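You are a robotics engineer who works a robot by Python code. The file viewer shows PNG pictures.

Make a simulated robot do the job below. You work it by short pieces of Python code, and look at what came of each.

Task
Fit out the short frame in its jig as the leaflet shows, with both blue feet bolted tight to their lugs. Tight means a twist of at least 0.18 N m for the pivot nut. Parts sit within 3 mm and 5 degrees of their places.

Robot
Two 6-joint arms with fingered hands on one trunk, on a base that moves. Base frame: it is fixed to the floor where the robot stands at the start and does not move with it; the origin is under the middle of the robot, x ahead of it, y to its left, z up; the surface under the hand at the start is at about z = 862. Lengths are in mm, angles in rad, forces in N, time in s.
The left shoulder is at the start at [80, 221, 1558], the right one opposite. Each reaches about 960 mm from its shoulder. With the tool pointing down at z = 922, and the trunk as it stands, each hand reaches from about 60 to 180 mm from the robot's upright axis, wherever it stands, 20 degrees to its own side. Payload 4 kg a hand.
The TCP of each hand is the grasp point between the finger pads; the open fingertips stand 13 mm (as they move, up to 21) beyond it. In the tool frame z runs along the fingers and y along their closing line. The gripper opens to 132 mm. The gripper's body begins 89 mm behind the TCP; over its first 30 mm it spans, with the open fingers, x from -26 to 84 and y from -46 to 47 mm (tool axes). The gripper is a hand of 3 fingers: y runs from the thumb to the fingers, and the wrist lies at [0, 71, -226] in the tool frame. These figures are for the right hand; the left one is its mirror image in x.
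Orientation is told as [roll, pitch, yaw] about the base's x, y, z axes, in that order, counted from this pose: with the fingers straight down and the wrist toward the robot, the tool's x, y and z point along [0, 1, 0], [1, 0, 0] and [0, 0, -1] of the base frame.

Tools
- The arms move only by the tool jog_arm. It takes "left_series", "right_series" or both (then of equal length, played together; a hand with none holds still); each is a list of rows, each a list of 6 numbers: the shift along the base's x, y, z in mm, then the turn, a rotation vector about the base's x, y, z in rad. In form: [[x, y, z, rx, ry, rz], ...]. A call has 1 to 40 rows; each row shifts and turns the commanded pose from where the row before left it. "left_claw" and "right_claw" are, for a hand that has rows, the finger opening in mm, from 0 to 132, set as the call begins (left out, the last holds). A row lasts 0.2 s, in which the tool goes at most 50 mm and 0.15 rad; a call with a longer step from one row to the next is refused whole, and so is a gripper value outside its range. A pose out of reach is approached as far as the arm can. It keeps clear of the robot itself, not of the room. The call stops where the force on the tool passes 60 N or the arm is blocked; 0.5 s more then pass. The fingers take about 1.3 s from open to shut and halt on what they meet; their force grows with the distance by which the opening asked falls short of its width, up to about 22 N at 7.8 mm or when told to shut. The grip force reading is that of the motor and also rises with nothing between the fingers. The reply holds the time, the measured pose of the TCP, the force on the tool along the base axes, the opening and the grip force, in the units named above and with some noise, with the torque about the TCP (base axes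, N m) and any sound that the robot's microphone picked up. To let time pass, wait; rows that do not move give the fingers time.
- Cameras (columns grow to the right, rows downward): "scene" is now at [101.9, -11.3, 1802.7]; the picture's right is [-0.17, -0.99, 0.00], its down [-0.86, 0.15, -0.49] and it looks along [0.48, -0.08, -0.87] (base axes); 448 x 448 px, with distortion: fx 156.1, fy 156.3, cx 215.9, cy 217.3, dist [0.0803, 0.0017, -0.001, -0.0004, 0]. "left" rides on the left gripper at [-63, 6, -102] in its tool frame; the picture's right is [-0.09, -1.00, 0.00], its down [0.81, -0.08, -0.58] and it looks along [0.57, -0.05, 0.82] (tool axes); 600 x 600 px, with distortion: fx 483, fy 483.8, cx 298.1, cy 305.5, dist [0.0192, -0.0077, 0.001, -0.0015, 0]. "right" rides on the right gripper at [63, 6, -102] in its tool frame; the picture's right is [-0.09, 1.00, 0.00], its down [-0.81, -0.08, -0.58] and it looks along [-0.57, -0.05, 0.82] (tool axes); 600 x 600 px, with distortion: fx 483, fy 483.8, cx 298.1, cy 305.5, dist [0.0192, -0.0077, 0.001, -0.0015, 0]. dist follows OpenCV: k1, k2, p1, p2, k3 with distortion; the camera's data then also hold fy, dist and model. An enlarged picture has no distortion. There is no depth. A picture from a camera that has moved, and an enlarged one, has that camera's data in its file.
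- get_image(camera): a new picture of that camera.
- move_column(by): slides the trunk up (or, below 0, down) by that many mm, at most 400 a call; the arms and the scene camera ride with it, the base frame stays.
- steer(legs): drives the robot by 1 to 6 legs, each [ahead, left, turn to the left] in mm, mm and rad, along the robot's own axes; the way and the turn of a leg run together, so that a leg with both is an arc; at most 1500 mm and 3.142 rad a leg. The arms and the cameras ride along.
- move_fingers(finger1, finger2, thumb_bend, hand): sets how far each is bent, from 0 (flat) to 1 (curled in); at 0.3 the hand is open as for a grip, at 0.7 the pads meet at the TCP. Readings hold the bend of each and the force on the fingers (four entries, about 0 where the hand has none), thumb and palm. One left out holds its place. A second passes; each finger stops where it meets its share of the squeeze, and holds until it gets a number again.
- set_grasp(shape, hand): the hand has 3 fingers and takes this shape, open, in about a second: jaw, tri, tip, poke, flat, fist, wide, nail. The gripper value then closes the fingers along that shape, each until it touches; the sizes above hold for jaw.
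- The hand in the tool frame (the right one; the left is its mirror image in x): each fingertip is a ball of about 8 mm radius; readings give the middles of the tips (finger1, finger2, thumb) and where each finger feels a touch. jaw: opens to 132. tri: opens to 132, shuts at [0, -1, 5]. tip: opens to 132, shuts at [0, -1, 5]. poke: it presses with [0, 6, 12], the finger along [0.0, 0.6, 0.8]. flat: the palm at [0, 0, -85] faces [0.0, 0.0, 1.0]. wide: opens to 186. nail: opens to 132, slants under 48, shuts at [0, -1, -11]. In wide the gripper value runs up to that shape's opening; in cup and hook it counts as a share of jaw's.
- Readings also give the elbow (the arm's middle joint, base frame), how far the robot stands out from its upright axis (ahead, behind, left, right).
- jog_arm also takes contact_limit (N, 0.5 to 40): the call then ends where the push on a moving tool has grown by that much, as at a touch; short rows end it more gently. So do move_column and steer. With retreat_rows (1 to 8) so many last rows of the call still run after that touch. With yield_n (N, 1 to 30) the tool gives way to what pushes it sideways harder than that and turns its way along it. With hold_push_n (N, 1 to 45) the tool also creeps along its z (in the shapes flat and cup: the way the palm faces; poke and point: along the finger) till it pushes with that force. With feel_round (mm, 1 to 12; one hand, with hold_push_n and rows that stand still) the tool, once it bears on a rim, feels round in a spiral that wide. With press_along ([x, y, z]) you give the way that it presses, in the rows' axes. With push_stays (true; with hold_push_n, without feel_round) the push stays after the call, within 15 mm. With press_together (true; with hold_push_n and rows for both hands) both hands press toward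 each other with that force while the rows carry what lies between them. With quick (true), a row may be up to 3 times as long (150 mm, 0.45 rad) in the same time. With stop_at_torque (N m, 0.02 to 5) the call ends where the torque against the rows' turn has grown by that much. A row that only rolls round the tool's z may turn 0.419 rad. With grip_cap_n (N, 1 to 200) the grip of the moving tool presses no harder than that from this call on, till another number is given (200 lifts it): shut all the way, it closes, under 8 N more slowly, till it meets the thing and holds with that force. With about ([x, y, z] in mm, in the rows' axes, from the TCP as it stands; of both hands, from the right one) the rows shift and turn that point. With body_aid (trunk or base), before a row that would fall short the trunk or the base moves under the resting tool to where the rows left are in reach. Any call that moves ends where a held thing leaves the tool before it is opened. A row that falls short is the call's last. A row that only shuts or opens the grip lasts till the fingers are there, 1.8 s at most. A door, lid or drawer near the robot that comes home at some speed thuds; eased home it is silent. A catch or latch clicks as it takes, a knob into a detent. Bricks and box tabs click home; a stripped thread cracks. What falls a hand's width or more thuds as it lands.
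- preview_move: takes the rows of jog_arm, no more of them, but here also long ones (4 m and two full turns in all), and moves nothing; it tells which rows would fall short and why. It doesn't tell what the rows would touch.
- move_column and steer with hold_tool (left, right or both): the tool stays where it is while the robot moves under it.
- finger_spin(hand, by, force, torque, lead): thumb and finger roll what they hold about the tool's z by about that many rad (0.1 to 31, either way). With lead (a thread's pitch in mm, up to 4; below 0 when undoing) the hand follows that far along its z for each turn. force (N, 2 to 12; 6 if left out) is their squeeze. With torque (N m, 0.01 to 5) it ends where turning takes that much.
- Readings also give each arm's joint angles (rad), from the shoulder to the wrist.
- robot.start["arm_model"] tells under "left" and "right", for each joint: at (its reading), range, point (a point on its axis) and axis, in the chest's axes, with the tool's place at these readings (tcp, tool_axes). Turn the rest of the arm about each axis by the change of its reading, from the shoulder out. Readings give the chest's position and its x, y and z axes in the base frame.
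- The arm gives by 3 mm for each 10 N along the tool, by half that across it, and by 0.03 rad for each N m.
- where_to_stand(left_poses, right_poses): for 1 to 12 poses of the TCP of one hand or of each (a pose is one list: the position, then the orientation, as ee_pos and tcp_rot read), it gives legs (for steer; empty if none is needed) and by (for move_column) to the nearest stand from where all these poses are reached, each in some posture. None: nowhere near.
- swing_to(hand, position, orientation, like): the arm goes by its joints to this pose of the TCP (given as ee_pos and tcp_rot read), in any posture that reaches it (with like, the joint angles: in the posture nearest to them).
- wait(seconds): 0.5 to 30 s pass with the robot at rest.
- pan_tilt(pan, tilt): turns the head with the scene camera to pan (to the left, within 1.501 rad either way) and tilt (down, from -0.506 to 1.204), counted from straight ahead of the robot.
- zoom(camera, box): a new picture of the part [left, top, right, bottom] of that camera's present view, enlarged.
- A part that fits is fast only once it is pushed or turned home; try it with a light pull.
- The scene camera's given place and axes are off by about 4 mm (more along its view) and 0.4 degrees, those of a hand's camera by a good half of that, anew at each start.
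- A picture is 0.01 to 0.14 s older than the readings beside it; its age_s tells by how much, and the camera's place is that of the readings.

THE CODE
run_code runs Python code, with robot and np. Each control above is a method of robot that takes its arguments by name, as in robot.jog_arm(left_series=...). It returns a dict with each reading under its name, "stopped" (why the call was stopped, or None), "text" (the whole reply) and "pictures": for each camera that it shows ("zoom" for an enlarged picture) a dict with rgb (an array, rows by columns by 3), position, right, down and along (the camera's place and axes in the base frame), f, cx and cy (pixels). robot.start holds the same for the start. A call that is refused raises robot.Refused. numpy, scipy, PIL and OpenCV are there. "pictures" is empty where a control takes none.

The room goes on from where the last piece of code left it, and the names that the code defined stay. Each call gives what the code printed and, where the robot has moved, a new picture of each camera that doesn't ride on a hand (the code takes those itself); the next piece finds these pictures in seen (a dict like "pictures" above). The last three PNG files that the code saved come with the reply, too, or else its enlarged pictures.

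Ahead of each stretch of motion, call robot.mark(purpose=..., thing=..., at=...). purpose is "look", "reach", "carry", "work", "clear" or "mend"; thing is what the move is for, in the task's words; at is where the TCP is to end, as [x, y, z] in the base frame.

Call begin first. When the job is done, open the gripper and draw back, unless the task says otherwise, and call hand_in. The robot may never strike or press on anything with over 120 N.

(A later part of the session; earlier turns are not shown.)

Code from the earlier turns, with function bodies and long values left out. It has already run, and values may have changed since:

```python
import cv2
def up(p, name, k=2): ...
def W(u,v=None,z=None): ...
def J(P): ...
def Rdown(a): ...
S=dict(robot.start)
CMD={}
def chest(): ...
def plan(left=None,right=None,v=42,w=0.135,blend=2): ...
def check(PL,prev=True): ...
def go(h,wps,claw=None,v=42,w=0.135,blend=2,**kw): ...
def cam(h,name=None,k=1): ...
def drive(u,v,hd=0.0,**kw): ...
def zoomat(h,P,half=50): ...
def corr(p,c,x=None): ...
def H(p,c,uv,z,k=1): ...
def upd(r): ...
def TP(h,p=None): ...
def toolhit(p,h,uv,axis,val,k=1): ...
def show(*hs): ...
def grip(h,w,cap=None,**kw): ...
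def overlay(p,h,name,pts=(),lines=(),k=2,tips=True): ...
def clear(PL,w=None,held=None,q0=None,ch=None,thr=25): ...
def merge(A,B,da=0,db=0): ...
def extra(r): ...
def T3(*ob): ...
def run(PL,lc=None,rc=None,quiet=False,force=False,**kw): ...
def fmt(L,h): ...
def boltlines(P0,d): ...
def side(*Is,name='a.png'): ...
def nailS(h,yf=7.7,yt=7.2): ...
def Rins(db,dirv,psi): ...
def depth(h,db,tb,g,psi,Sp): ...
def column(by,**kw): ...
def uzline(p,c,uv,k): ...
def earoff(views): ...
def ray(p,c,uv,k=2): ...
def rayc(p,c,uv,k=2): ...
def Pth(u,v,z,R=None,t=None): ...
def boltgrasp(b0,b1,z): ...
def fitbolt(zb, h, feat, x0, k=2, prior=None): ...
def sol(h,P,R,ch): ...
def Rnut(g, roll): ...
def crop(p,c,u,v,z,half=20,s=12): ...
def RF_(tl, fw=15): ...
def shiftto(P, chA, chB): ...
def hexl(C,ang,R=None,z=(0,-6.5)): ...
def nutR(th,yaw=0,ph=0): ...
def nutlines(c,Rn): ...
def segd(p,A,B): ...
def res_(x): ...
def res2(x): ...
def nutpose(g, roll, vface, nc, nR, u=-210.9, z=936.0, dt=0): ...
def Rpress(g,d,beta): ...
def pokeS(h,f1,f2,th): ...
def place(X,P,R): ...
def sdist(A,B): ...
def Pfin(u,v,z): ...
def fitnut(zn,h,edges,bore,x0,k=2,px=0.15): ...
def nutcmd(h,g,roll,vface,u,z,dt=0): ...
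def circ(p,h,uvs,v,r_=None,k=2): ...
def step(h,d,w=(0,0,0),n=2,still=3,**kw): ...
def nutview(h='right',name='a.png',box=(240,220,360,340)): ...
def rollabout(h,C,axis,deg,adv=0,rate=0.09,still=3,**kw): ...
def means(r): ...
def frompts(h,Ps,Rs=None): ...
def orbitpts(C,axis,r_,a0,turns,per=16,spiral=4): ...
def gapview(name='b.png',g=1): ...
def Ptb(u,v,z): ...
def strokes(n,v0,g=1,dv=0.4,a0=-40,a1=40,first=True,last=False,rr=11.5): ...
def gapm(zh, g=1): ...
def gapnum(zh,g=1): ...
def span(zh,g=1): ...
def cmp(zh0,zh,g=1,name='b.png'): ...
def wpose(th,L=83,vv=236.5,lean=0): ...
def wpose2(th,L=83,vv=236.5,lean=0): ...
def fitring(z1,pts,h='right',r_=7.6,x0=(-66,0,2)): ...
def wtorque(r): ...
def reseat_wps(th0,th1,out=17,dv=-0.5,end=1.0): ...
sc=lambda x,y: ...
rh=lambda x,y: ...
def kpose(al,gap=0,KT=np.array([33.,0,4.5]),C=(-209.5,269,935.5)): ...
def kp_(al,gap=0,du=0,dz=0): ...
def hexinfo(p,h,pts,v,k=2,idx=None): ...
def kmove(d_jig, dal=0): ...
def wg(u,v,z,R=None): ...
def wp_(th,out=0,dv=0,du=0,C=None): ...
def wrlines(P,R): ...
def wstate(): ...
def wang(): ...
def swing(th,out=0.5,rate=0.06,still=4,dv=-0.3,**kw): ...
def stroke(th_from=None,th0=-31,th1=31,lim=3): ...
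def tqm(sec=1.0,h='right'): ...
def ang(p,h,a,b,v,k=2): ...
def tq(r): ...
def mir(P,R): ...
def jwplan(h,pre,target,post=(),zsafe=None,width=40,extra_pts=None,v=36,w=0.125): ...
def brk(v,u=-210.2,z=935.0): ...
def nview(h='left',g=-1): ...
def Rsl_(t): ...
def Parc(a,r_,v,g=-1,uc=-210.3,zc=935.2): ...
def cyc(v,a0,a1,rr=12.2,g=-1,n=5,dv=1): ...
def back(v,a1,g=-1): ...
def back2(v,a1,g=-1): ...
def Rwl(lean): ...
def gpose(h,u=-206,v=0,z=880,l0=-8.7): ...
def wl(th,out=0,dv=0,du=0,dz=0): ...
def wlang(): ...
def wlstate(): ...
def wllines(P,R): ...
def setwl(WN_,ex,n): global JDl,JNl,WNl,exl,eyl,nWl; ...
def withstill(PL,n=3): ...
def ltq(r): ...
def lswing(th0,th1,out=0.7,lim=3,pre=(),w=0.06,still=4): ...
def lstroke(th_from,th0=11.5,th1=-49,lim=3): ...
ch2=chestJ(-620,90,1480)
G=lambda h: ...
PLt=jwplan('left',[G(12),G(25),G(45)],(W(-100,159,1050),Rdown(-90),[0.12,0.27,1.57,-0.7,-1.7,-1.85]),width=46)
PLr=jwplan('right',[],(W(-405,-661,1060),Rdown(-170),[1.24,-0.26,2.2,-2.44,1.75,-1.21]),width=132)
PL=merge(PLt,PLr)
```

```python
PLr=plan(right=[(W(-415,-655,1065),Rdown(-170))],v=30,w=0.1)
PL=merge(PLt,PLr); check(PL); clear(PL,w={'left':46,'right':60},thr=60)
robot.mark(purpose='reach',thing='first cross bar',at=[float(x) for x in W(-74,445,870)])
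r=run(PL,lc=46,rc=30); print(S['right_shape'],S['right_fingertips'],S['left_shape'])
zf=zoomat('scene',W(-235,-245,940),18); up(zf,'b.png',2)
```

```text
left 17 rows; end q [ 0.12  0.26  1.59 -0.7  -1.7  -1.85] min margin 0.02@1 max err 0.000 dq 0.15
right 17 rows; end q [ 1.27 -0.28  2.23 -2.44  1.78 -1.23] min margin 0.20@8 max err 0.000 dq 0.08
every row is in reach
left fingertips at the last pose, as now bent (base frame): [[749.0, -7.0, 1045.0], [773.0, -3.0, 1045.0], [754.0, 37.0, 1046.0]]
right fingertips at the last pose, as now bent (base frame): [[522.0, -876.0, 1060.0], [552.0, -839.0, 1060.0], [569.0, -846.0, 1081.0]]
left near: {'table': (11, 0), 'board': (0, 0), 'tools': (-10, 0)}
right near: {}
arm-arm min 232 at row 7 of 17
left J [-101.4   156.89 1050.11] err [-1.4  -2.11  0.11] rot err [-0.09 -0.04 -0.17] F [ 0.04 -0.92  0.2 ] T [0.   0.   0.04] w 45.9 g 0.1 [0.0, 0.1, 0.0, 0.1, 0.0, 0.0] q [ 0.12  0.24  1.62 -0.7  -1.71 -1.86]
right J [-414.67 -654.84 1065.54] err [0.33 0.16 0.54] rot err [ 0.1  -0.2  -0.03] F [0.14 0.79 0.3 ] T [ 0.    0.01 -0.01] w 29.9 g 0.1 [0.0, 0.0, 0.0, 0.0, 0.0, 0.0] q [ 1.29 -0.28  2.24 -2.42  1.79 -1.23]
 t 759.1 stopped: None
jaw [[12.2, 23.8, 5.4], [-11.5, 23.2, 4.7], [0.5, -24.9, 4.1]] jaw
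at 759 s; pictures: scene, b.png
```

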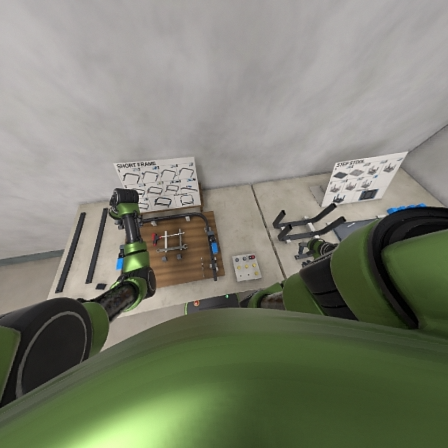

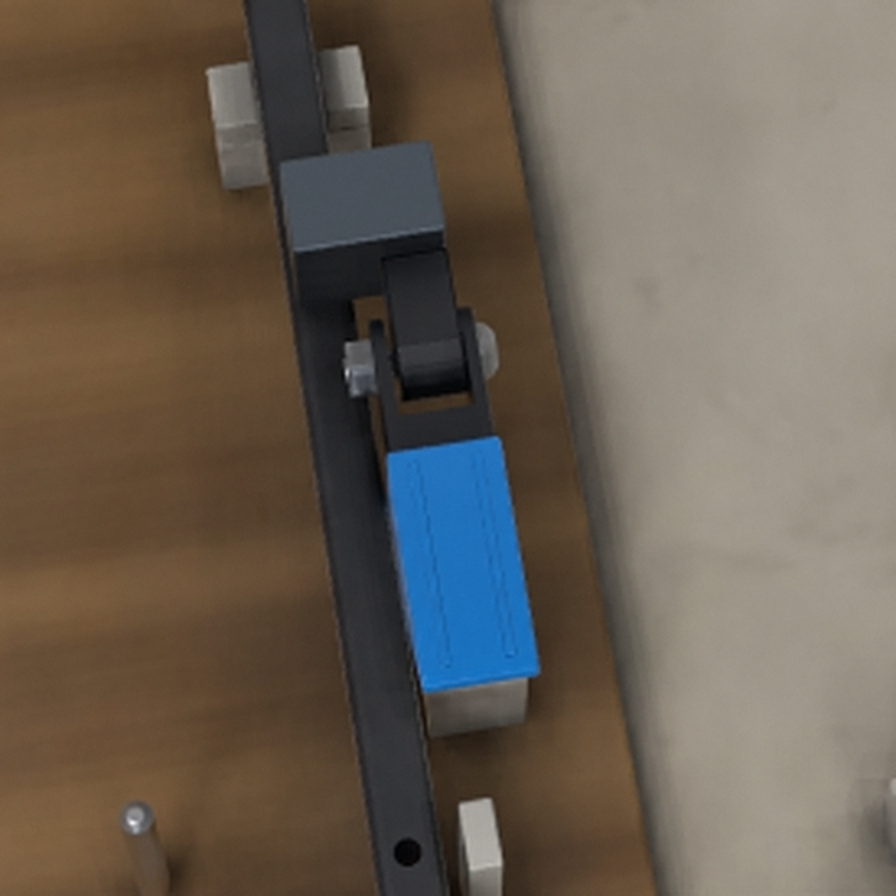

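```python
VA={}
for n,P,hf in (('legR',W(-350,-205,925),20),('legL',W(-350,205,925),20),('tray',W(-382,-420,880),20),('caps',W(-265,0,885),18),('endR',W(-425,-230,905),10),('endL',W(-425,230,905),10),('bowL',W(-2,110,920),16),('bowC',W(-2,0,920),16),('bowR',W(-2,-135,920),12),('boxR',W(-175,-243,957),8)):
    VA[n]=zoomat('scene',P,hf)
r=drive(-620,90)
r=column(1480-S['chest position'][2]); show()
VB={}
for n,P,hf in (('legR',W(-350,-205,925),20),('legL',W(-350,205,925),20)):
    VB[n]=zoomat('scene',P,hf)
side(VA['legR'],VB['legR'],name='a.png'); side(VA['legL'],VB['legL'],name='b.png'); pb1=cam('left','l.png',2)
```

```text
base J [-617.63   88.51] hd -0.14512592374984104
left J [ -71.75  434.34 1049.56] err [-0.42 -0.2  -0.52] rot err [-0.01 -0.02 -0.07] F [-0.01 -0.61 -0.5 ] T [ 0.    0.   -0.05] w 45.9 g 0.1 [0.0, 0.1, 0.0, 0.0, 0.0, 0.0] q [ 0.12  0.24  1.62 -0.7  -1.71 -1.85]
right J [-392.74 -374.11 1065.49] err [-0.01  0.49  0.49] rot err [-0.05  0.05 -0.04] F [0.25 0.26 0.8 ] T [0.04 0.   0.03] w 29.9 g 0.1 [0.0, 0.1, 0.0, 0.1, 0.0, 0.1] q [ 1.29 -0.28  2.24 -2.42  1.79 -1.24]
 t 761.9 stopped: None
chest z 1480.1 None
left J [-71.05 435.47 961.84] err [ 0.01  0.81 -0.03] rot err [ 0.02 -0.06 -0.06] F [-0.55 -0.82  0.7 ] T [-0.04  0.01  0.02] w 45.9 g 0.0 [0.1, 0.0, 0.0, 0.0, 0.0, 0.1] q [ 0.12  0.24  1.62 -0.7  -1.71 -1.85]
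right J [-392.51 -374.02  975.2 ] err [-0.52  0.75 -0.4 ] rot err [-0.05  0.03 -0.06] F [ 0.45  0.23 -0.6 ] T [ 0.01 -0.03 -0.02] w 29.9 g 0.1 [0.0, 0.0, 0.0, 0.1, 0.1, 0.0] q [ 1.29 -0.28  2.24 -2.42  1.79 -1.24]
 t 763.7 stopped: None
at 764 s; pictures: scene, a.png, b.png, l.png
```

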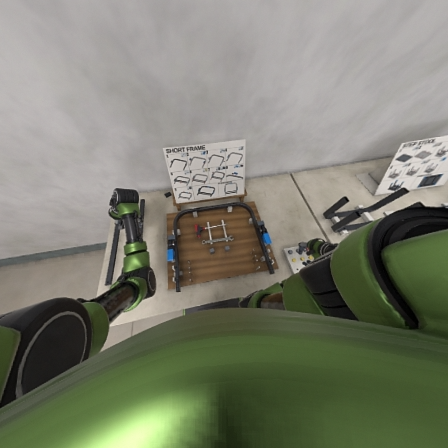

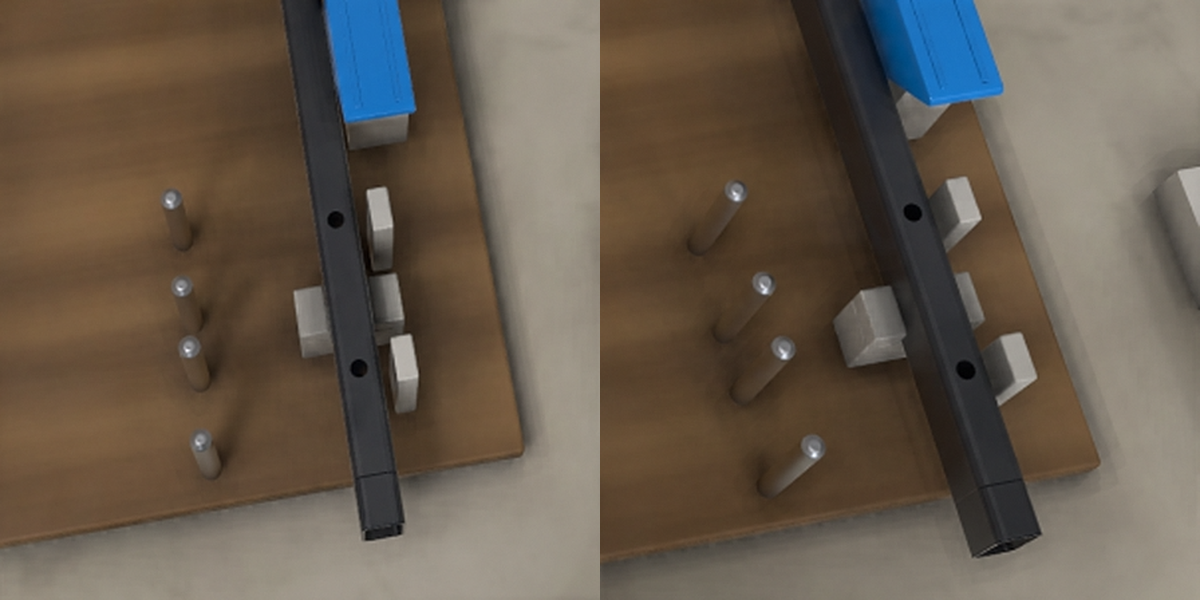

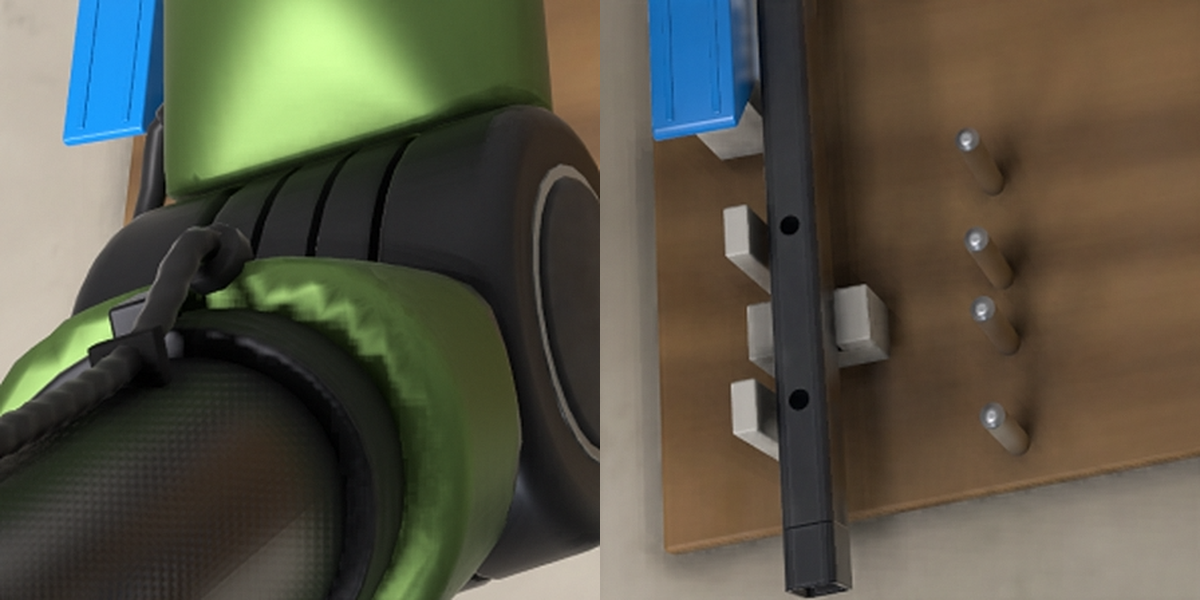

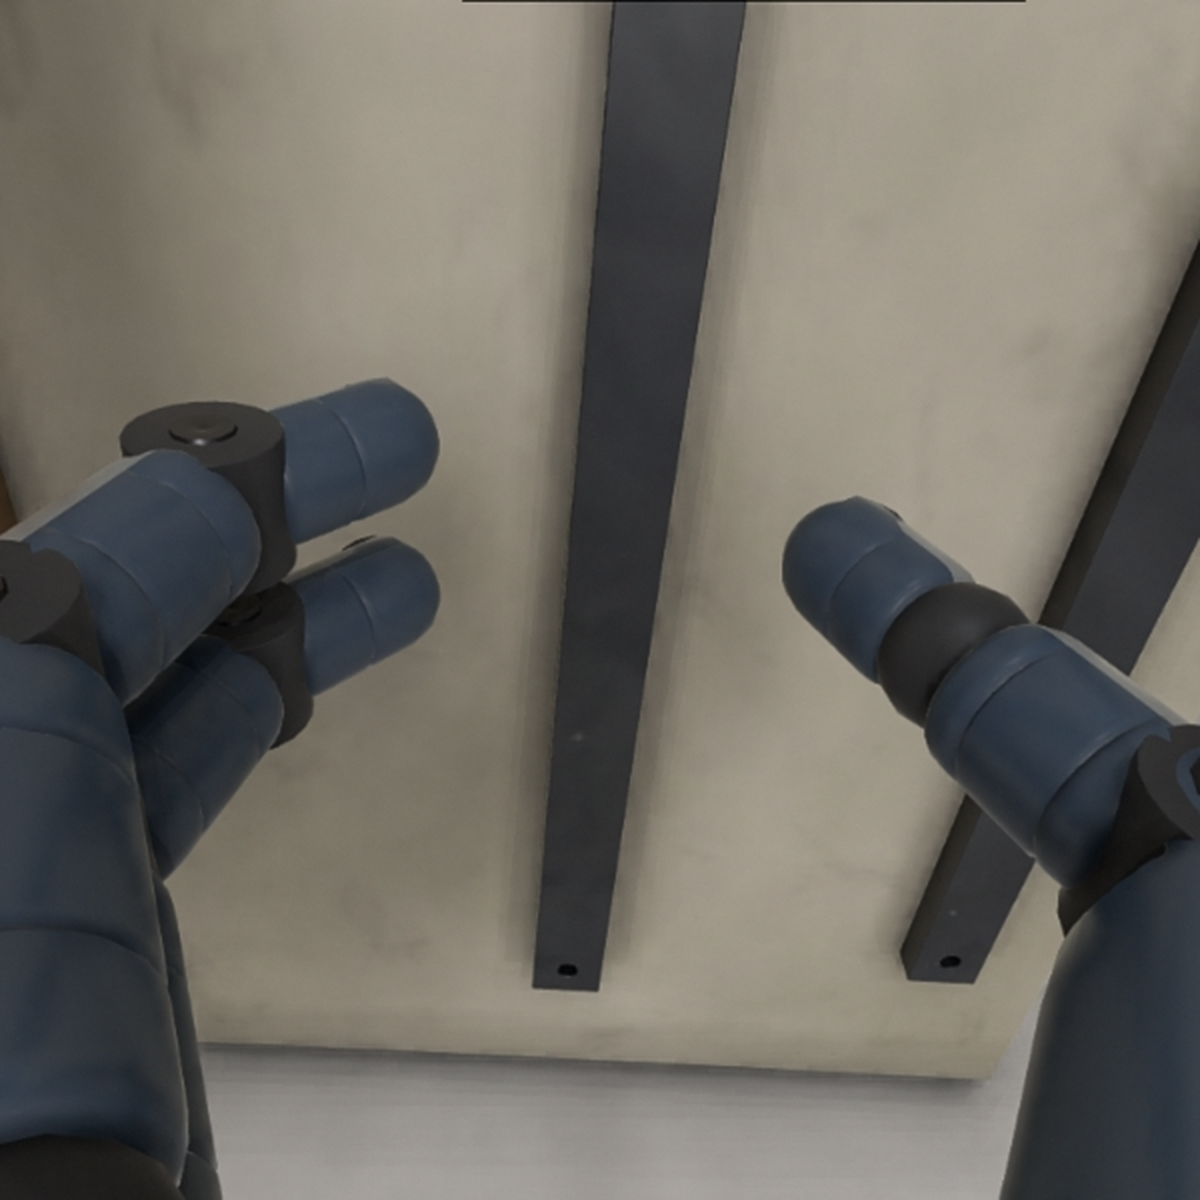

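```python
k=600/VA['legR']['rgb'].shape[0]
A=[(335,219),(358,368),(171,198),(181,285),(189,346),(200,439),(366,189),(386,187),(391,230),(372,232),(390,336),(411,334),(416,378),(396,380)]
B=[(312,212),(365,370),(136,189),(164,282),(184,347),(213,445),(345,178),(367,176),(381,217),(359,220),(401,335),(423,333),(437,375),(415,377)]
for a,b in zip(A,B): 
    X,e=T3((VA['legR'],'scene',a,k),(VB['legR'],'scene',b,k)); print(X.round(1),np.round(e,1))
print('left')
for a,z in (((189,225),920.6),((198,399),920.6),((366,138),940),((375,238),940),((382,307),940),((391,415),940),((124,207),935),((146,205),935),((148,254),935),((131,382),935),((153,380),935),((155,427),935)): print(H(VB['legL'],'scene',a,z,k).round(1))
print('right at z',[H(VB['legR'],'scene',b,920.6,k).round(1) for b in B[:2]])
ze=[zoomat('scene',W(u,v,862),12) for u,v in ((-310,445),(160,445),(-325,573),(145,573))]
side(ze[0],ze[1],name='a.png'); side(ze[2],ze[3],name='b.png')
zb1=zoomat('left',W(160,440,862),50); zb2=zoomat('left',W(145,573,862),50); side(zb1,zb2,name='c.png')
```

```text
[-321.9 -230.7  920.8] [0. 0.]
[-377.1 -230.6  921.1] [0. 0.]
[-305.3 -170.8  926.8] [0.2 0.2]
[-338.2 -170.6  927.6] [0. 0.]
[-360.5 -170.8  927.6] [0. 0.]
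[-393.1 -170.6  927.5] [0.1 0.1]
[-313.8 -243.9  926.4] [0.2 0.2]
[-314.5 -251.4  927. ] [0.1 0.1]
[-330.4 -250.5  928.7] [0.8 0.8]
[-329.6 -243.5  926.7] [0.8 0.8]
[-369.2 -243.8  928.2] [0.1 0.1]
[-369.7 -251.5  927.7] [0.1 0.1]
[-384.8 -250.6  929.1] [0.6 0.6]
[-384.2 -243.4  928.6] [0.7 0.7]
left
[-322.2  230.6  920.6]
[-377.2  230.8  920.6]
[-308.9  168.1  940. ]
[-341.3  168.2  940. ]
[-363.  168.  940.]
[-395.6  168.2  940. ]
[-316.3  248.3  935. ]
[-316.9  241.2  935. ]
[-332.6  241.3  935. ]
[-371.   248.4  935. ]
[-371.6  241.6  935. ]
[-385.6  241.6  935. ]
right at z [array([-321.8, -230.8,  920.6]), array([-377. , -230.8,  920.6])]
at 764 s; pictures: a.png, b.png, c.png
```

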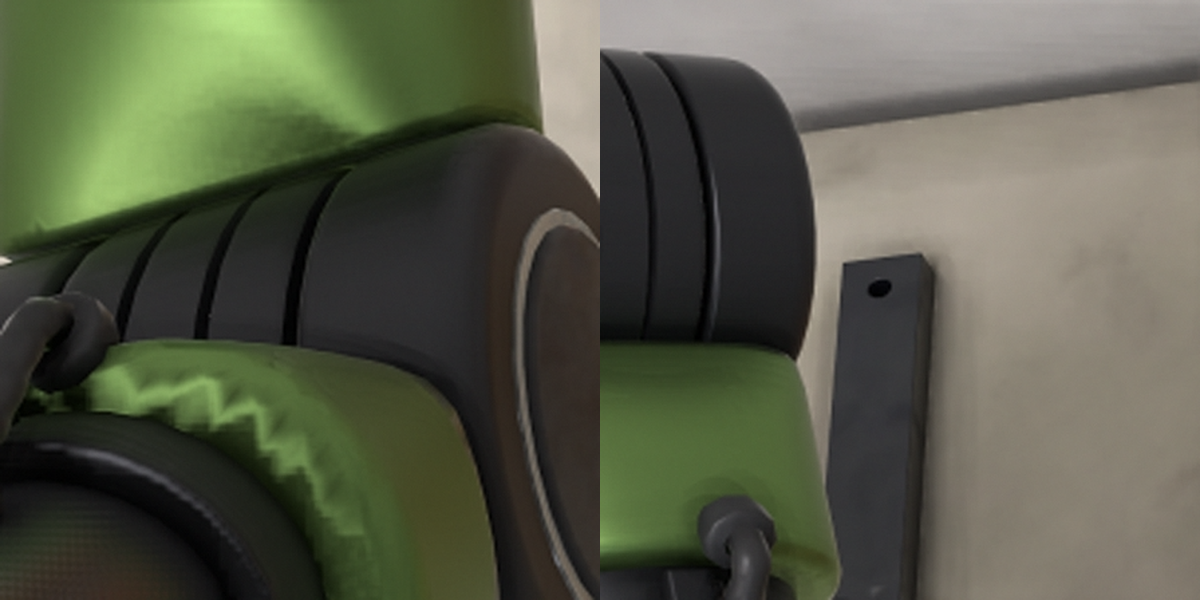

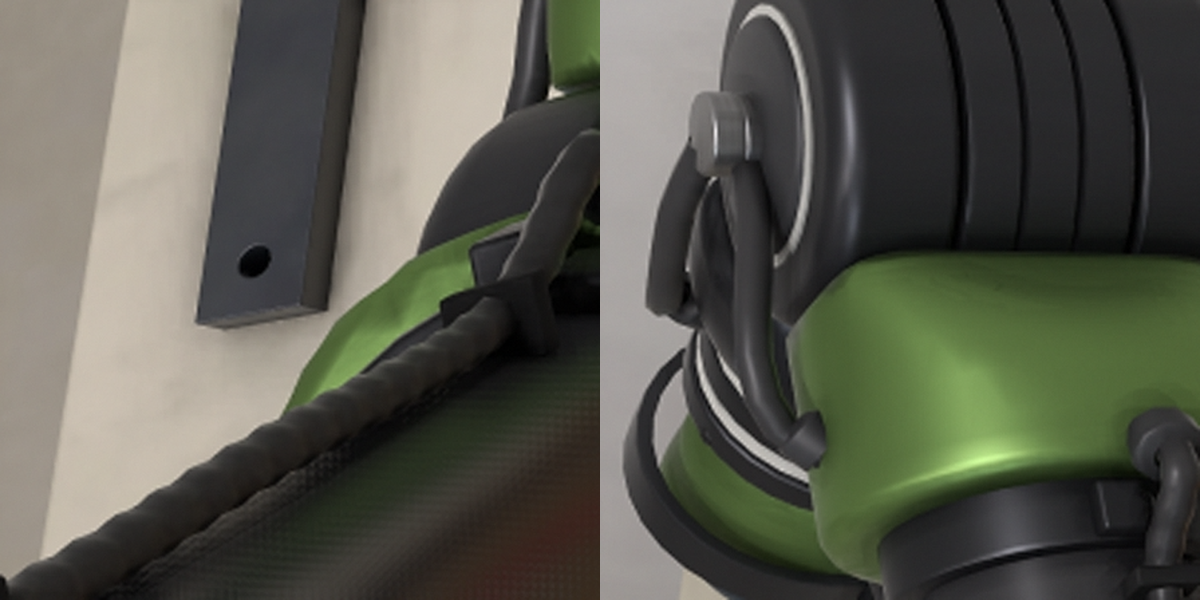

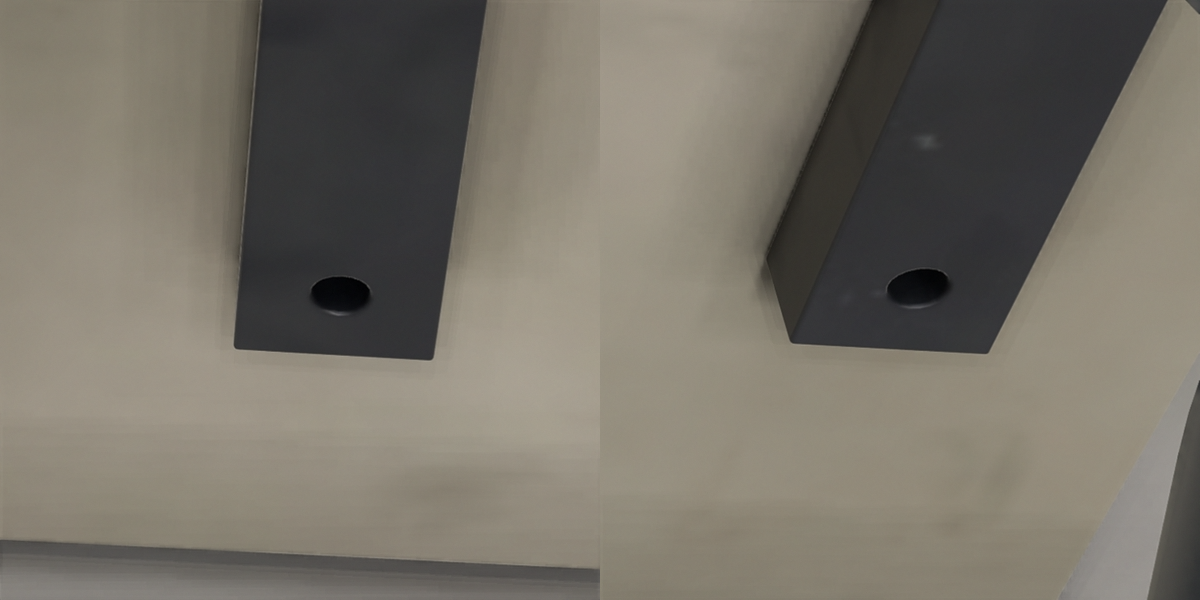

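```python
ks=600/448
print('bar1 hole',T3((zb1,'left',(340,296),1),(ze[1],'scene',(280,288),ks)))
print('bar1 corners',T3((zb1,'left',(235,348),1),(ze[1],'scene',(323,253),ks)),T3((zb1,'left',(433,359),1),(ze[1],'scene',(244,263),ks)))
for zt in (860,862,864):
    print(zt,'b1',[H(zb1,'left',p,zt).round(1) for p in ((340,296),(235,348),(433,359))])
    print('   b1 head',[H(ze[1],'scene',p,zt,ks).round(1) for p in ((280,288),(323,253),(244,263))])
    print('   b2',[H(zb2,'left',p,zt).round(1) for p in ((318,288),(191,343),(388,353))],'bottom',H(zb2,'left',(166,260),850).round(1))
    print('   b2 near',[H(ze[2],'scene',p,zt,ks).round(1) for p in ((254,261),(301,304),(196,322))],'bottom',H(ze[2],'scene',(327,309),850,ks).round(1))
    print('   b1 edges',[H(pb1,'left',p,zt,2).round(1) for p in ((614,2),(746,2),(574,500),(673,500))])
```

```text
bar1 hole (array([160.68, 440.37, 860.13]), [0.69, 0.69])
bar1 corners (array([172.56, 428.41, 859.55]), [0.93, 0.93]) (array([172.48, 452.06, 859.79]), [0.89, 0.89])
860 b1 [array([161.7, 440.9, 860. ]), array([173.1, 429.1, 860. ]), array([173.3, 452.8, 860. ])]
   b1 head [array([160.2, 439.8, 860. ]), array([171.4, 427.3, 860. ]), array([171.6, 451.1, 860. ])]
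   b2 [array([145.1, 572.9, 860. ]), array([156.8, 561.1, 860. ]), array([156.7, 584.8, 860. ])] bottom [155.  560.2 850. ]
   b2 near [array([-316.6,  572.6,  860. ]), array([-328.3,  560.4,  860. ]), array([-328.2,  584. ,  860. ])] bottom [-328.4  559.8  850. ]
   b1 edges [array([-126.5,  431.2,  860. ]), array([-128.4,  454.8,  860. ]), array([-25.2, 430.6, 860. ]), array([-27.2, 454.4, 860. ])]
862 b1 [array([158.8, 440.8, 862. ]), array([170.1, 429.1, 862. ]), array([170.2, 452.5, 862. ])]
   b1 head [array([158.6, 438.9, 862. ]), array([169.8, 426.5, 862. ]), array([170. , 450.2, 862. ])]
   b2 [array([142.3, 571.5, 862. ]), array([153.9, 559.8, 862. ]), array([153.9, 583.3, 862. ])] bottom [155.  560.2 850. ]
   b2 near [array([-317. ,  571.4,  862. ]), array([-328.8,  559.3,  862. ]), array([-328.6,  582.9,  862. ])] bottom [-328.4  559.8  850. ]
   b1 edges [array([-126.6,  431.2,  862. ]), array([-128.5,  454.6,  862. ]), array([-26.3, 430.6, 862. ]), array([-28.2, 454.1, 862. ])]
864 b1 [array([155.9, 440.6, 864. ]), array([167., 429., 864.]), array([167.2, 452.3, 864. ])]
   b1 head [array([157.1, 438.1, 864. ]), array([168.2, 425.7, 864. ]), array([168.4, 449.3, 864. ])]
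   b2 [array([139.6, 570.1, 864. ]), array([151.1, 558.5, 864. ]), array([151. , 581.7, 864. ])] bottom [155.  560.2 850. ]
   b2 near [array([-317.5,  570.3,  864. ]), array([-329.2,  558.2,  864. ]), array([-329.1,  581.7,  864. ])] bottom [-328.4  559.8  850. ]
   b1 edges [array([-126.7,  431.2,  864. ]), array([-128.6,  454.3,  864. ]), array([-27.4, 430.6, 864. ]), array([-29.3, 453.8, 864. ])]
at 764 s; pictures: none, as the robot has not moved
```

```python
r=upd(robot.set_grasp(shape='nail',hand='left'))
Rb=Rdown(-90.4)
r=go('left',[(W(-69.7,442.0,880),Rb),(W(-69.7,442.0,862),Rb)],claw=36,v=14,blend=1.5)
P,R=TP('left'); print([J(P+R@np.array(t)).round(1) for t in S['left_fingertips']],S['left_fingertips'])
pb2=cam('left'); overlay(pb2,'left','a.png',lines=[[W(u,442.7-0.0075*(u+69.7)+d,860) for u in(-130,172.5)] for d in(-11.85,11.85)],pts=[W(161,440.8,860)],k=2)
```

```text
left J [-70.27 441.08 862.19] err [-0.57 -0.92  0.19] rot err [-0.09 -0.1  -0.08] F [-0.08  0.12 -1.4 ] T [0.03 0.   0.01] w 35.7 g 0.1 [0.0, 0.0, 0.0, 0.0, 0.1, 0.0] q [ 0.14  0.24  1.33 -0.69 -1.48 -1.68]
 t 766.8 stopped: None
[array([-82.8, 415.3, 872.7]), array([-58.1, 415. , 873. ]), array([-70.1, 466.6, 873.6])] [[-12.3, 25.9, -10.5], [12.4, 26.0, -10.8], [0.0, -25.5, -11.5]]
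at 767 s; pictures: scene, a.png
```

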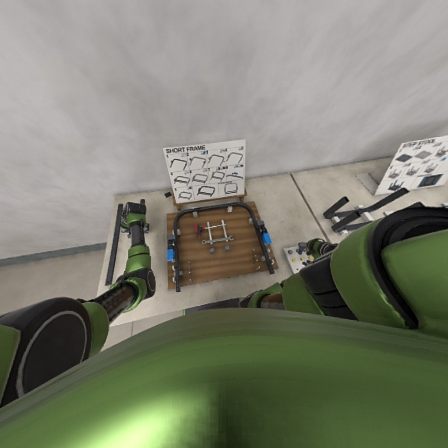

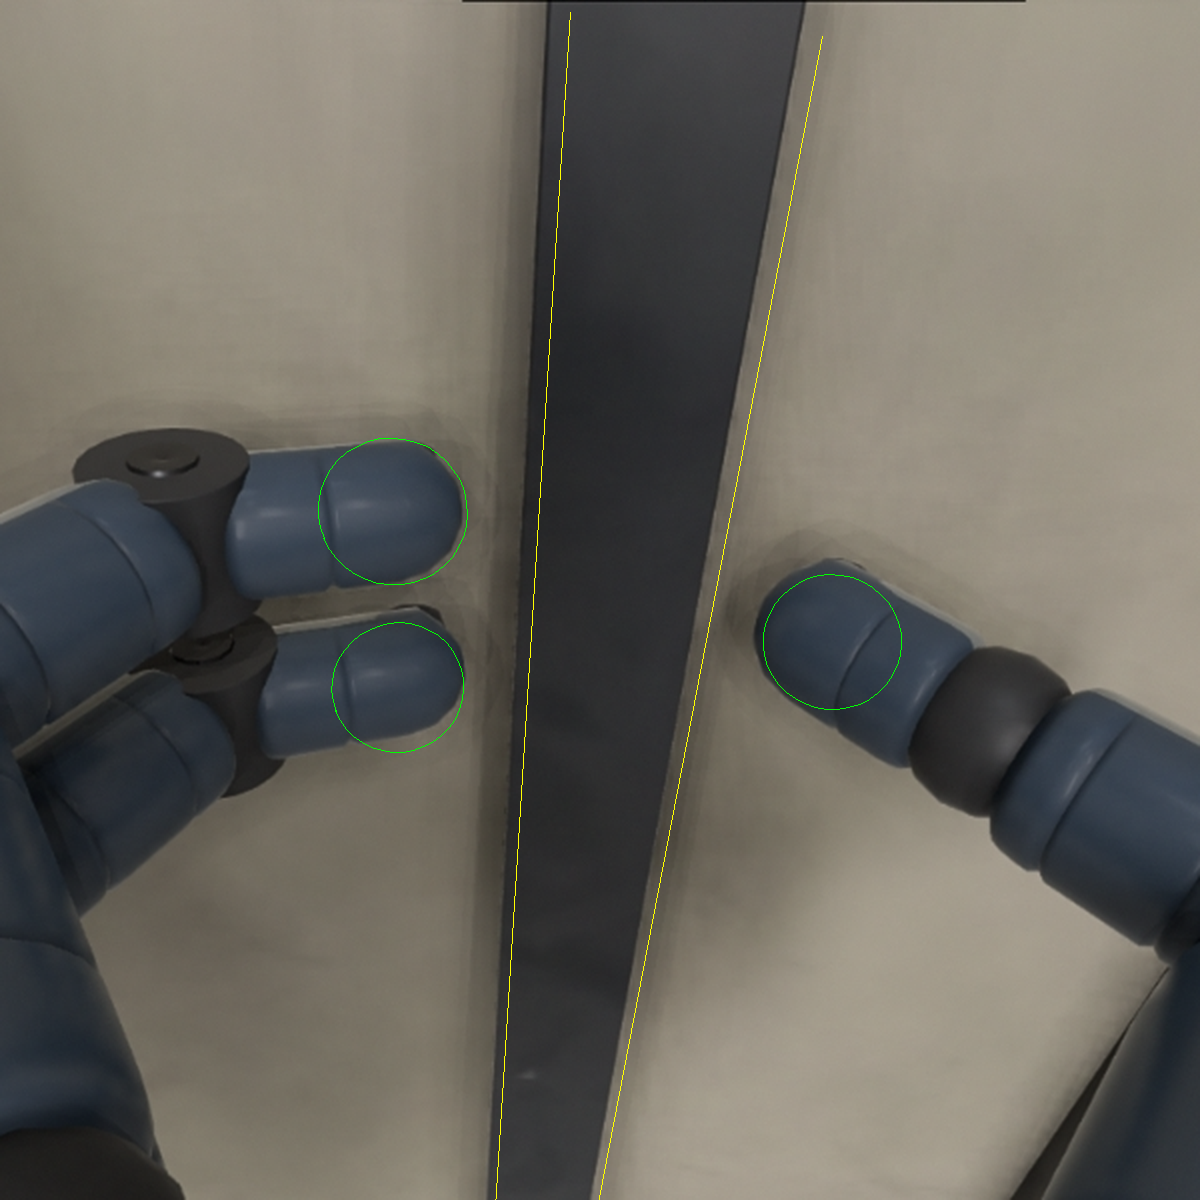

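```python
E=[toolhit(pb2,'left',uv,2,2.2,2) for uv in ((548,2),(805,2),(521,570),(705,570),(490,1190),(593,1190))]; print(np.round(E,1))
c=[(E[i]+E[i+1])/2 for i in (0,2,4)]; print(np.round(c,1)); yc=np.interp(0,[x[0] for x in c],[x[1] for x in c]); print(yc)
Pc,Rc=CMD['left']
r=go('left',[(Pc+Rc@np.array([0,yc,4]),Rc),(Pc+Rc@np.array([0,yc,18]),Rc)],v=4,blend=0.5,contact_limit=3)
assert r['stopped']
r=grip('left',0,cap=14,hold_push_n=3); print(S['left_touch'])
pb3=cam('left','a.png',2)
```

```text
[[-60.3  12.4   2.2]
 [-62.4 -11.2   2.2]
 [  2.1  12.2   2.2]
 [ -0.1 -11.6   2.2]
 [169.8  11.6   2.2]
 [167.6 -11.8   2.2]]
[[-61.3   0.6   2.2]
 [  1.    0.3   2.2]
 [168.7  -0.1   2.2]]
0.3367431968808646
left J [-69.59 442.76 849.51] err [0.7  0.2  0.55] rot err [-0.01 -0.05 -0.08] F [-0.25 -0.87  1.  ] T [ 0.07 -0.01  0.  ] w 35.3 g 0.1 [0.1, 0.0, 0.1, 0.0, 1.7, 0.1] q [ 0.14  0.24  1.29 -0.7  -1.45 -1.66]
 t 768.6 stopped: stopped in row 6 (left hand): the force on the tool changed by as much as was asked; the commanded pose now lies on the row's line, as far along as the tool got
   > stopped in row 6 (left hand): the force on the tool changed by as much as was asked; the commanded pose now lies on the row's line, as far along as the tool got
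left J [-70.4  442.96 846.94] err [-0.12  0.4  -2.02] rot err [ 0.02  0.02 -0.05] F [ 0.59 -0.1   2.9 ] T [-0.03  0.02  0.01] w 21.7 g 14.3 [5.8, 6.1, 0.0, 0.0, 14.1, 0.0] q [ 0.14  0.25  1.28 -0.69 -1.44 -1.65]
 t 770.5 stopped: None
   tips [[-12.0, 18.2, -12.5], [10.7, 18.2, -12.4], [0.8, -17.4, -12.7]]
[[-12.0, 11.8, -12.1], [11.9, 11.2, -12.1], [0.7, -13.1, -11.6]]
at 771 s; pictures: scene, a.png
```

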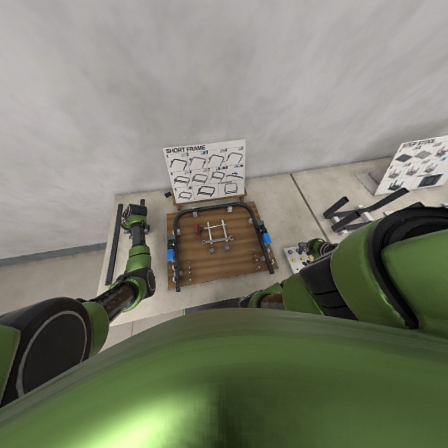

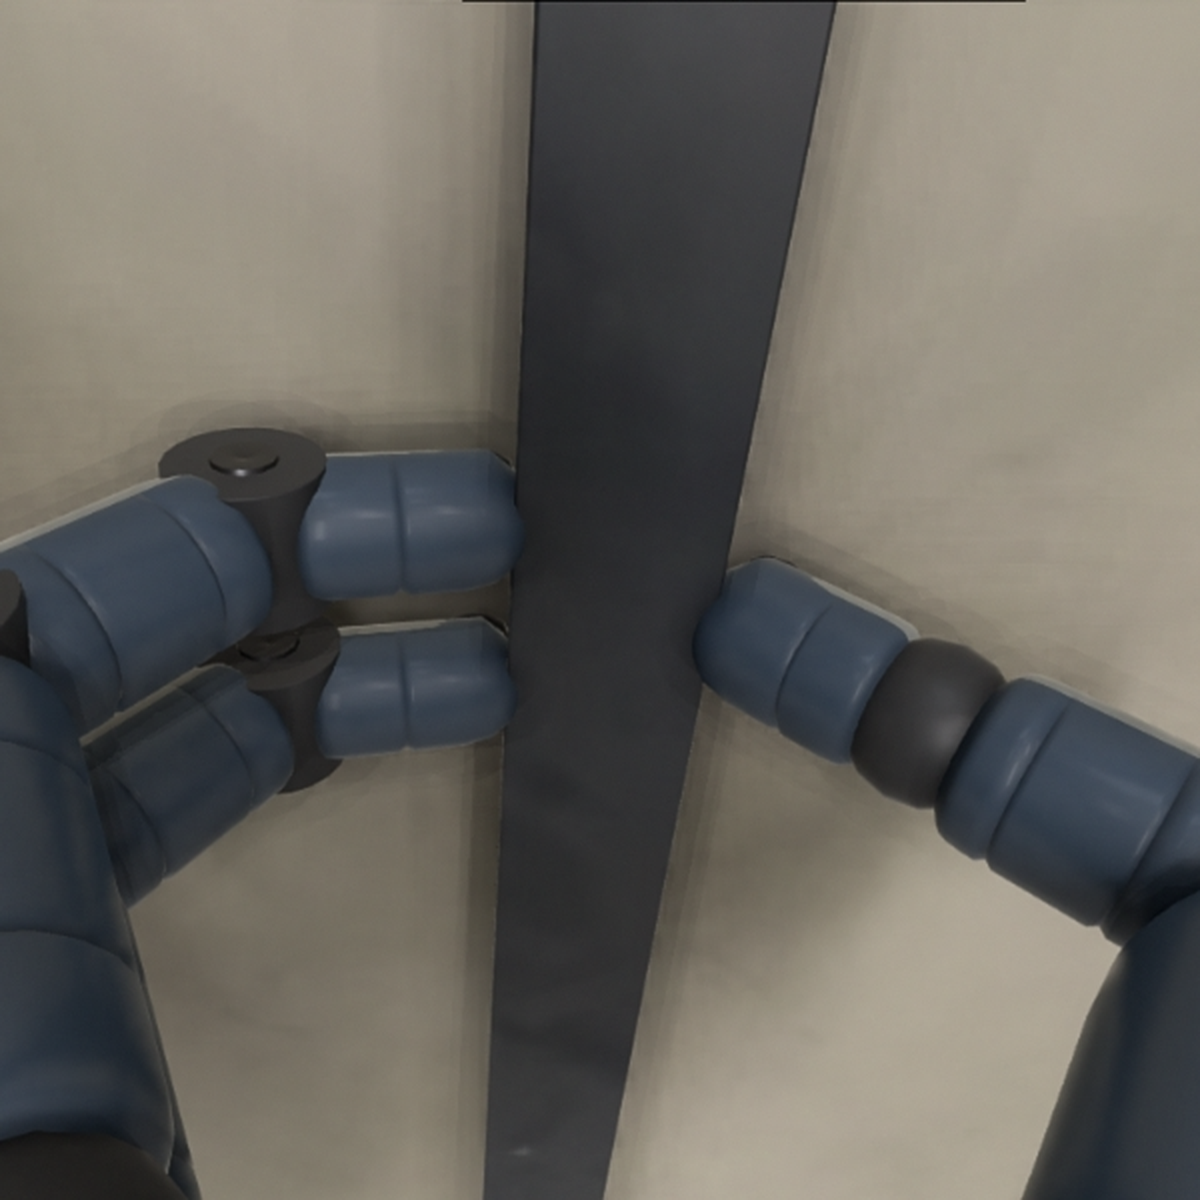

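```python
robot.mark(purpose='carry',thing='first cross bar',at=[float(x) for x in W(-321.9,0,919)])
r=step('left',[0,0,9],n=2,still=4); print(S['left_touch'],S['left_fingertips'],S['left_width'])
pb4=cam('left')
for p_ in (pb3,pb4):
    a=p_['rgb'].astype(float).mean(2); 
    out=[]
    for row in (20,150,450,590):
        d=np.diff(cv2.GaussianBlur(a,(0,0),1.0)[row]); i0=200+np.argmin(d[200:300]); i1=280+np.argmax(d[280:450]); out.append((int(i0),int(i1),int(i1-i0)))
    print(out)
side(pb3,pb4,name='a.png')
```

```text
left meanF [ 0.15 -0.17 -2.35] fingers [5.3, 5.8, 0.0, 0.1, 11.1, 0.1] T [-0.01  0.04  0.01]
right meanF [ 0.07 -0.25  0.18] fingers [0.1, 0.1, 0.0, 0.0, 0.0, 0.0] T [ 0.01  0.02 -0.04]
  t 772.0 None
[[-11.9, 12.1, -11.2], [10.9, 11.9, -12.0], [0.3, -12.5, -12.7]] [[-11.7, 17.8, -10.6], [10.7, 18.2, -12.4], [0.8, -17.4, -12.7]] 21.6
[(265, 414, 149), (260, 388, 128), (248, 329, 81), (241, 302, 61)]
[(265, 412, 147), (260, 387, 127), (248, 330, 82), (241, 303, 62)]
at 772 s; pictures: scene, a.png
```

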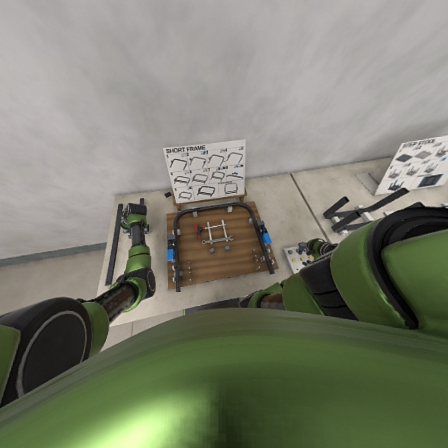

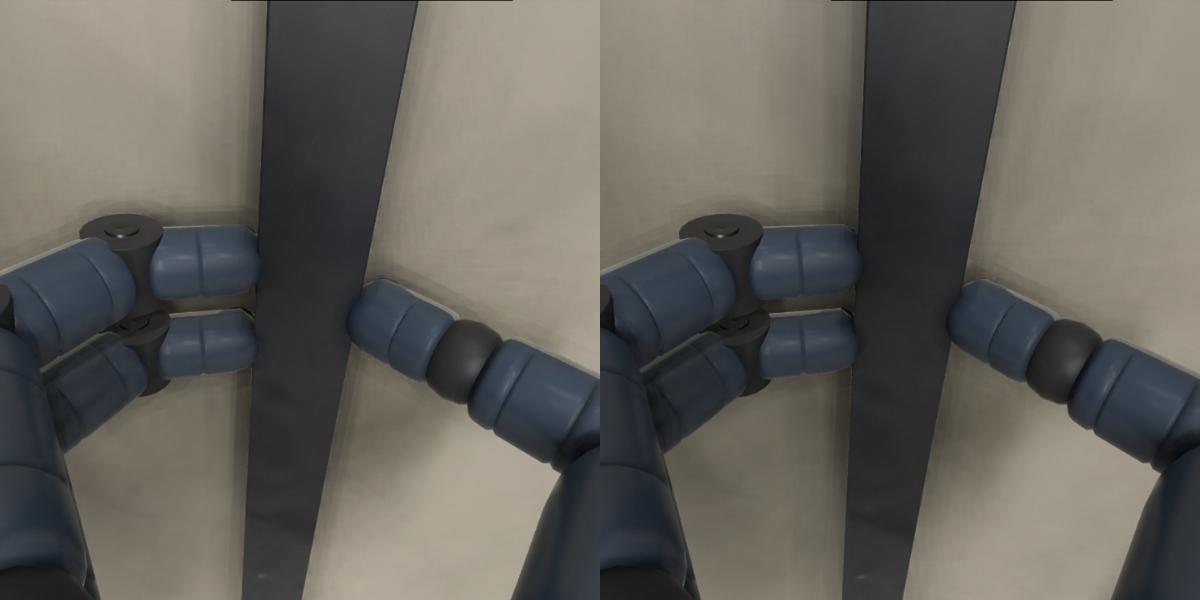

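```python
def edges(h='left',boxes=((225,0,425,200),(200,400,400,600))):
    out=[]
    for b in boxes:
        z=robot.zoom(camera=h,box=list(b))['pictures']['zoom']; a=cv2.GaussianBlur(z['rgb'].astype(float).mean(2),(0,0),1.5)
        for row in (60,540):
            pr_=a[row-10:row+11].mean(0); d=np.diff(pr_)
            def pk(i): 
                y0,y1,y2=np.abs(d[i-1:i+2]); return i+0.5+0.5*(y0-y2)/(y0-2*y1+y2)
            i0=np.argmin(d[5:-5])+5; i1=np.argmax(d[5:-5])+5
            out.append((z,(pk(i0),row),(pk(i1),row)))
    return out
def barpose(h='left',wd=23.7,**kw):
    L=[]
    for z,a,b in edges(h,**kw):
        A=toolhit(z,h,a,2,-12); B=toolhit(z,h,b,2,-12); P,R=TP(h,z); c=R.T@(corr(z,h)['position']-P)
        s=wd/abs(A[1]-B[1]); L.append(c+((A+B)/2-c)*s)
    L=np.array(L); py=np.polyfit(L[:,0],L[:,1],1); pz=np.polyfit(L[:,0],L[:,2],1)
    print('pts',L.round(2).tolist()); print('y0 %.2f yaw %.2f  z0 %.2f pitch %.2f'%(py[1],np.degrees(py[0]),pz[1],np.degrees(pz[0])),'t',S['time_s']); return py,pz
barpose()
r=step('left',[0,0,7],n=1,still=2); barpose()
r=upd(robot.wait(seconds=2)); means(r); barpose(); print(S['left_touch'],S['left_fingertips'],S['left_width'])
```

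```text
pts [[-59.36, 1.03, -12.68], [-32.3, 0.9, -12.64], [35.92, 0.62, -12.17], [123.67, 0.32, -13.13]]
y0 0.78 yaw -0.22  z0 -12.62 pitch -0.12 t 772.0
left meanF [-0.29 -0.28 -1.93] fingers [5.4, 5.8, 0.0, 0.1, 11.1, 0.0] T [-0.01  0.01  0.01]
right meanF [-0.27  0.03  0.19] fingers [0.1, 0.0, 0.0, 0.0, 0.0, 0.1] T [ 0.01  0.02 -0.04]
  t 772.6 None
pts [[-59.36, 1.03, -12.66], [-32.3, 0.91, -12.65], [35.73, 0.63, -12.34], [123.43, 0.33, -13.25]]
y0 0.79 yaw -0.22  z0 -12.68 pitch -0.16 t 772.6
left meanF [ 0.18 -0.01 -2.42] fingers [5.9, 5.3, 0.0, 0.0, 11.2, 0.1]
right meanF [-0.08 -0.01  0.09] fingers [0.0, 0.0, 0.1, 0.0, 0.0, 0.1]
pts [[-59.43, 0.53, -13.07], [-32.27, 0.5, -12.5], [37.63, 0.46, -10.65], [130.6, 0.5, -9.87]]
y0 0.50 yaw -0.01  z0 -11.85 pitch 0.99 t 774.6
[[-11.8, 12.5, -10.3], [12.3, 12.4, -11.3], [0.4, -11.8, -12.0]] [[-11.7, 17.8, -10.6], [11.7, 18.0, -11.5], [0.8, -17.4, -12.7]] 19.9
at 775 s; pictures: scene, 1994_zoom.png, 1998_zoom.png, 1999_zoom.png
```

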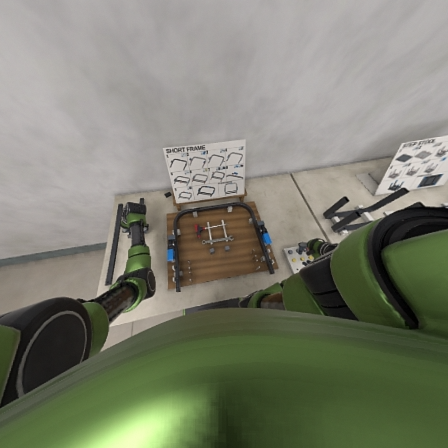

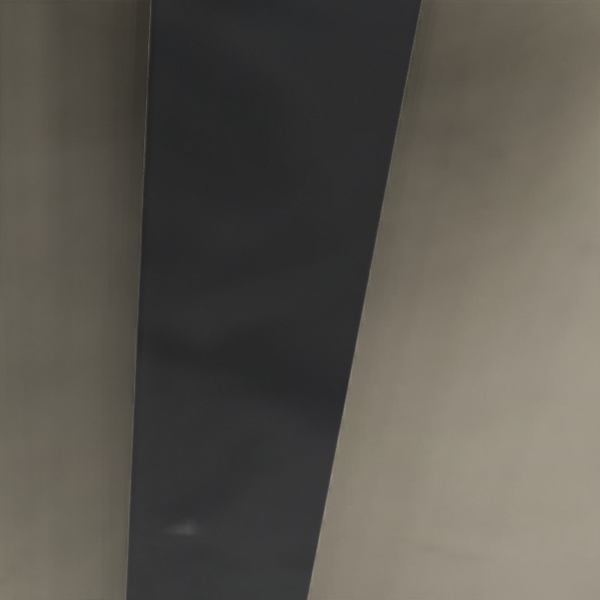

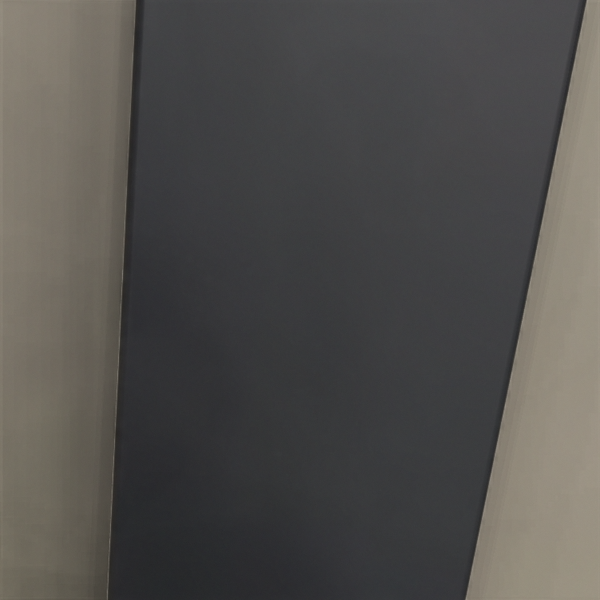

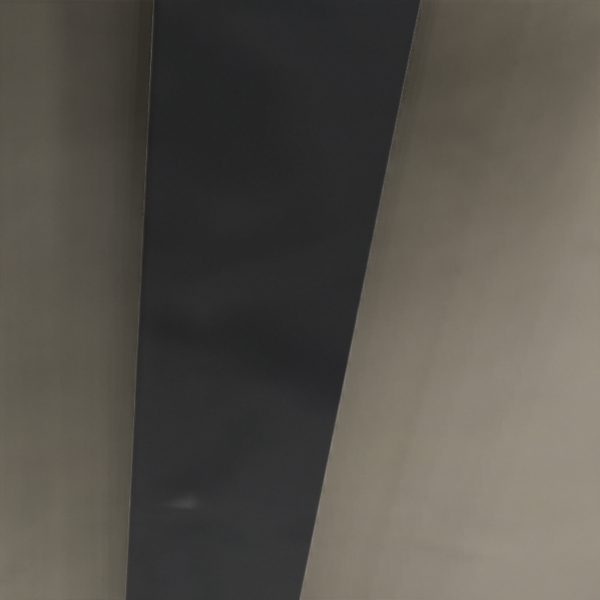

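```python
r=upd(robot.wait(seconds=2)); means(r); barpose(); print(S['left_touch'],S['left_fingertips'],S['left_width']); pb5=cam('left'); side(pb4,pb5,name='a.png')
```

```text
left meanF [-0.02  0.11 -2.38] fingers [5.9, 5.3, 0.0, 0.0, 11.2, 0.0]
right meanF [ 0.   -0.16  0.15] fingers [0.0, 0.1, 0.1, 0.0, 0.1, 0.1]
pts [[-59.42, 0.53, -13.03], [-32.27, 0.5, -12.51], [37.57, 0.46, -10.72], [130.52, 0.51, -9.91]]
y0 0.50 yaw -0.00  z0 -11.86 pitch 0.97 t 776.6
[[-12.3, 11.7, -11.6], [12.4, 11.3, -10.0], [0.2, -11.9, -11.8]] [[-11.7, 17.8, -10.6], [11.7, 18.0, -11.5], [0.8, -17.4, -12.7]] 19.9
at 777 s; pictures: scene, a.png
```

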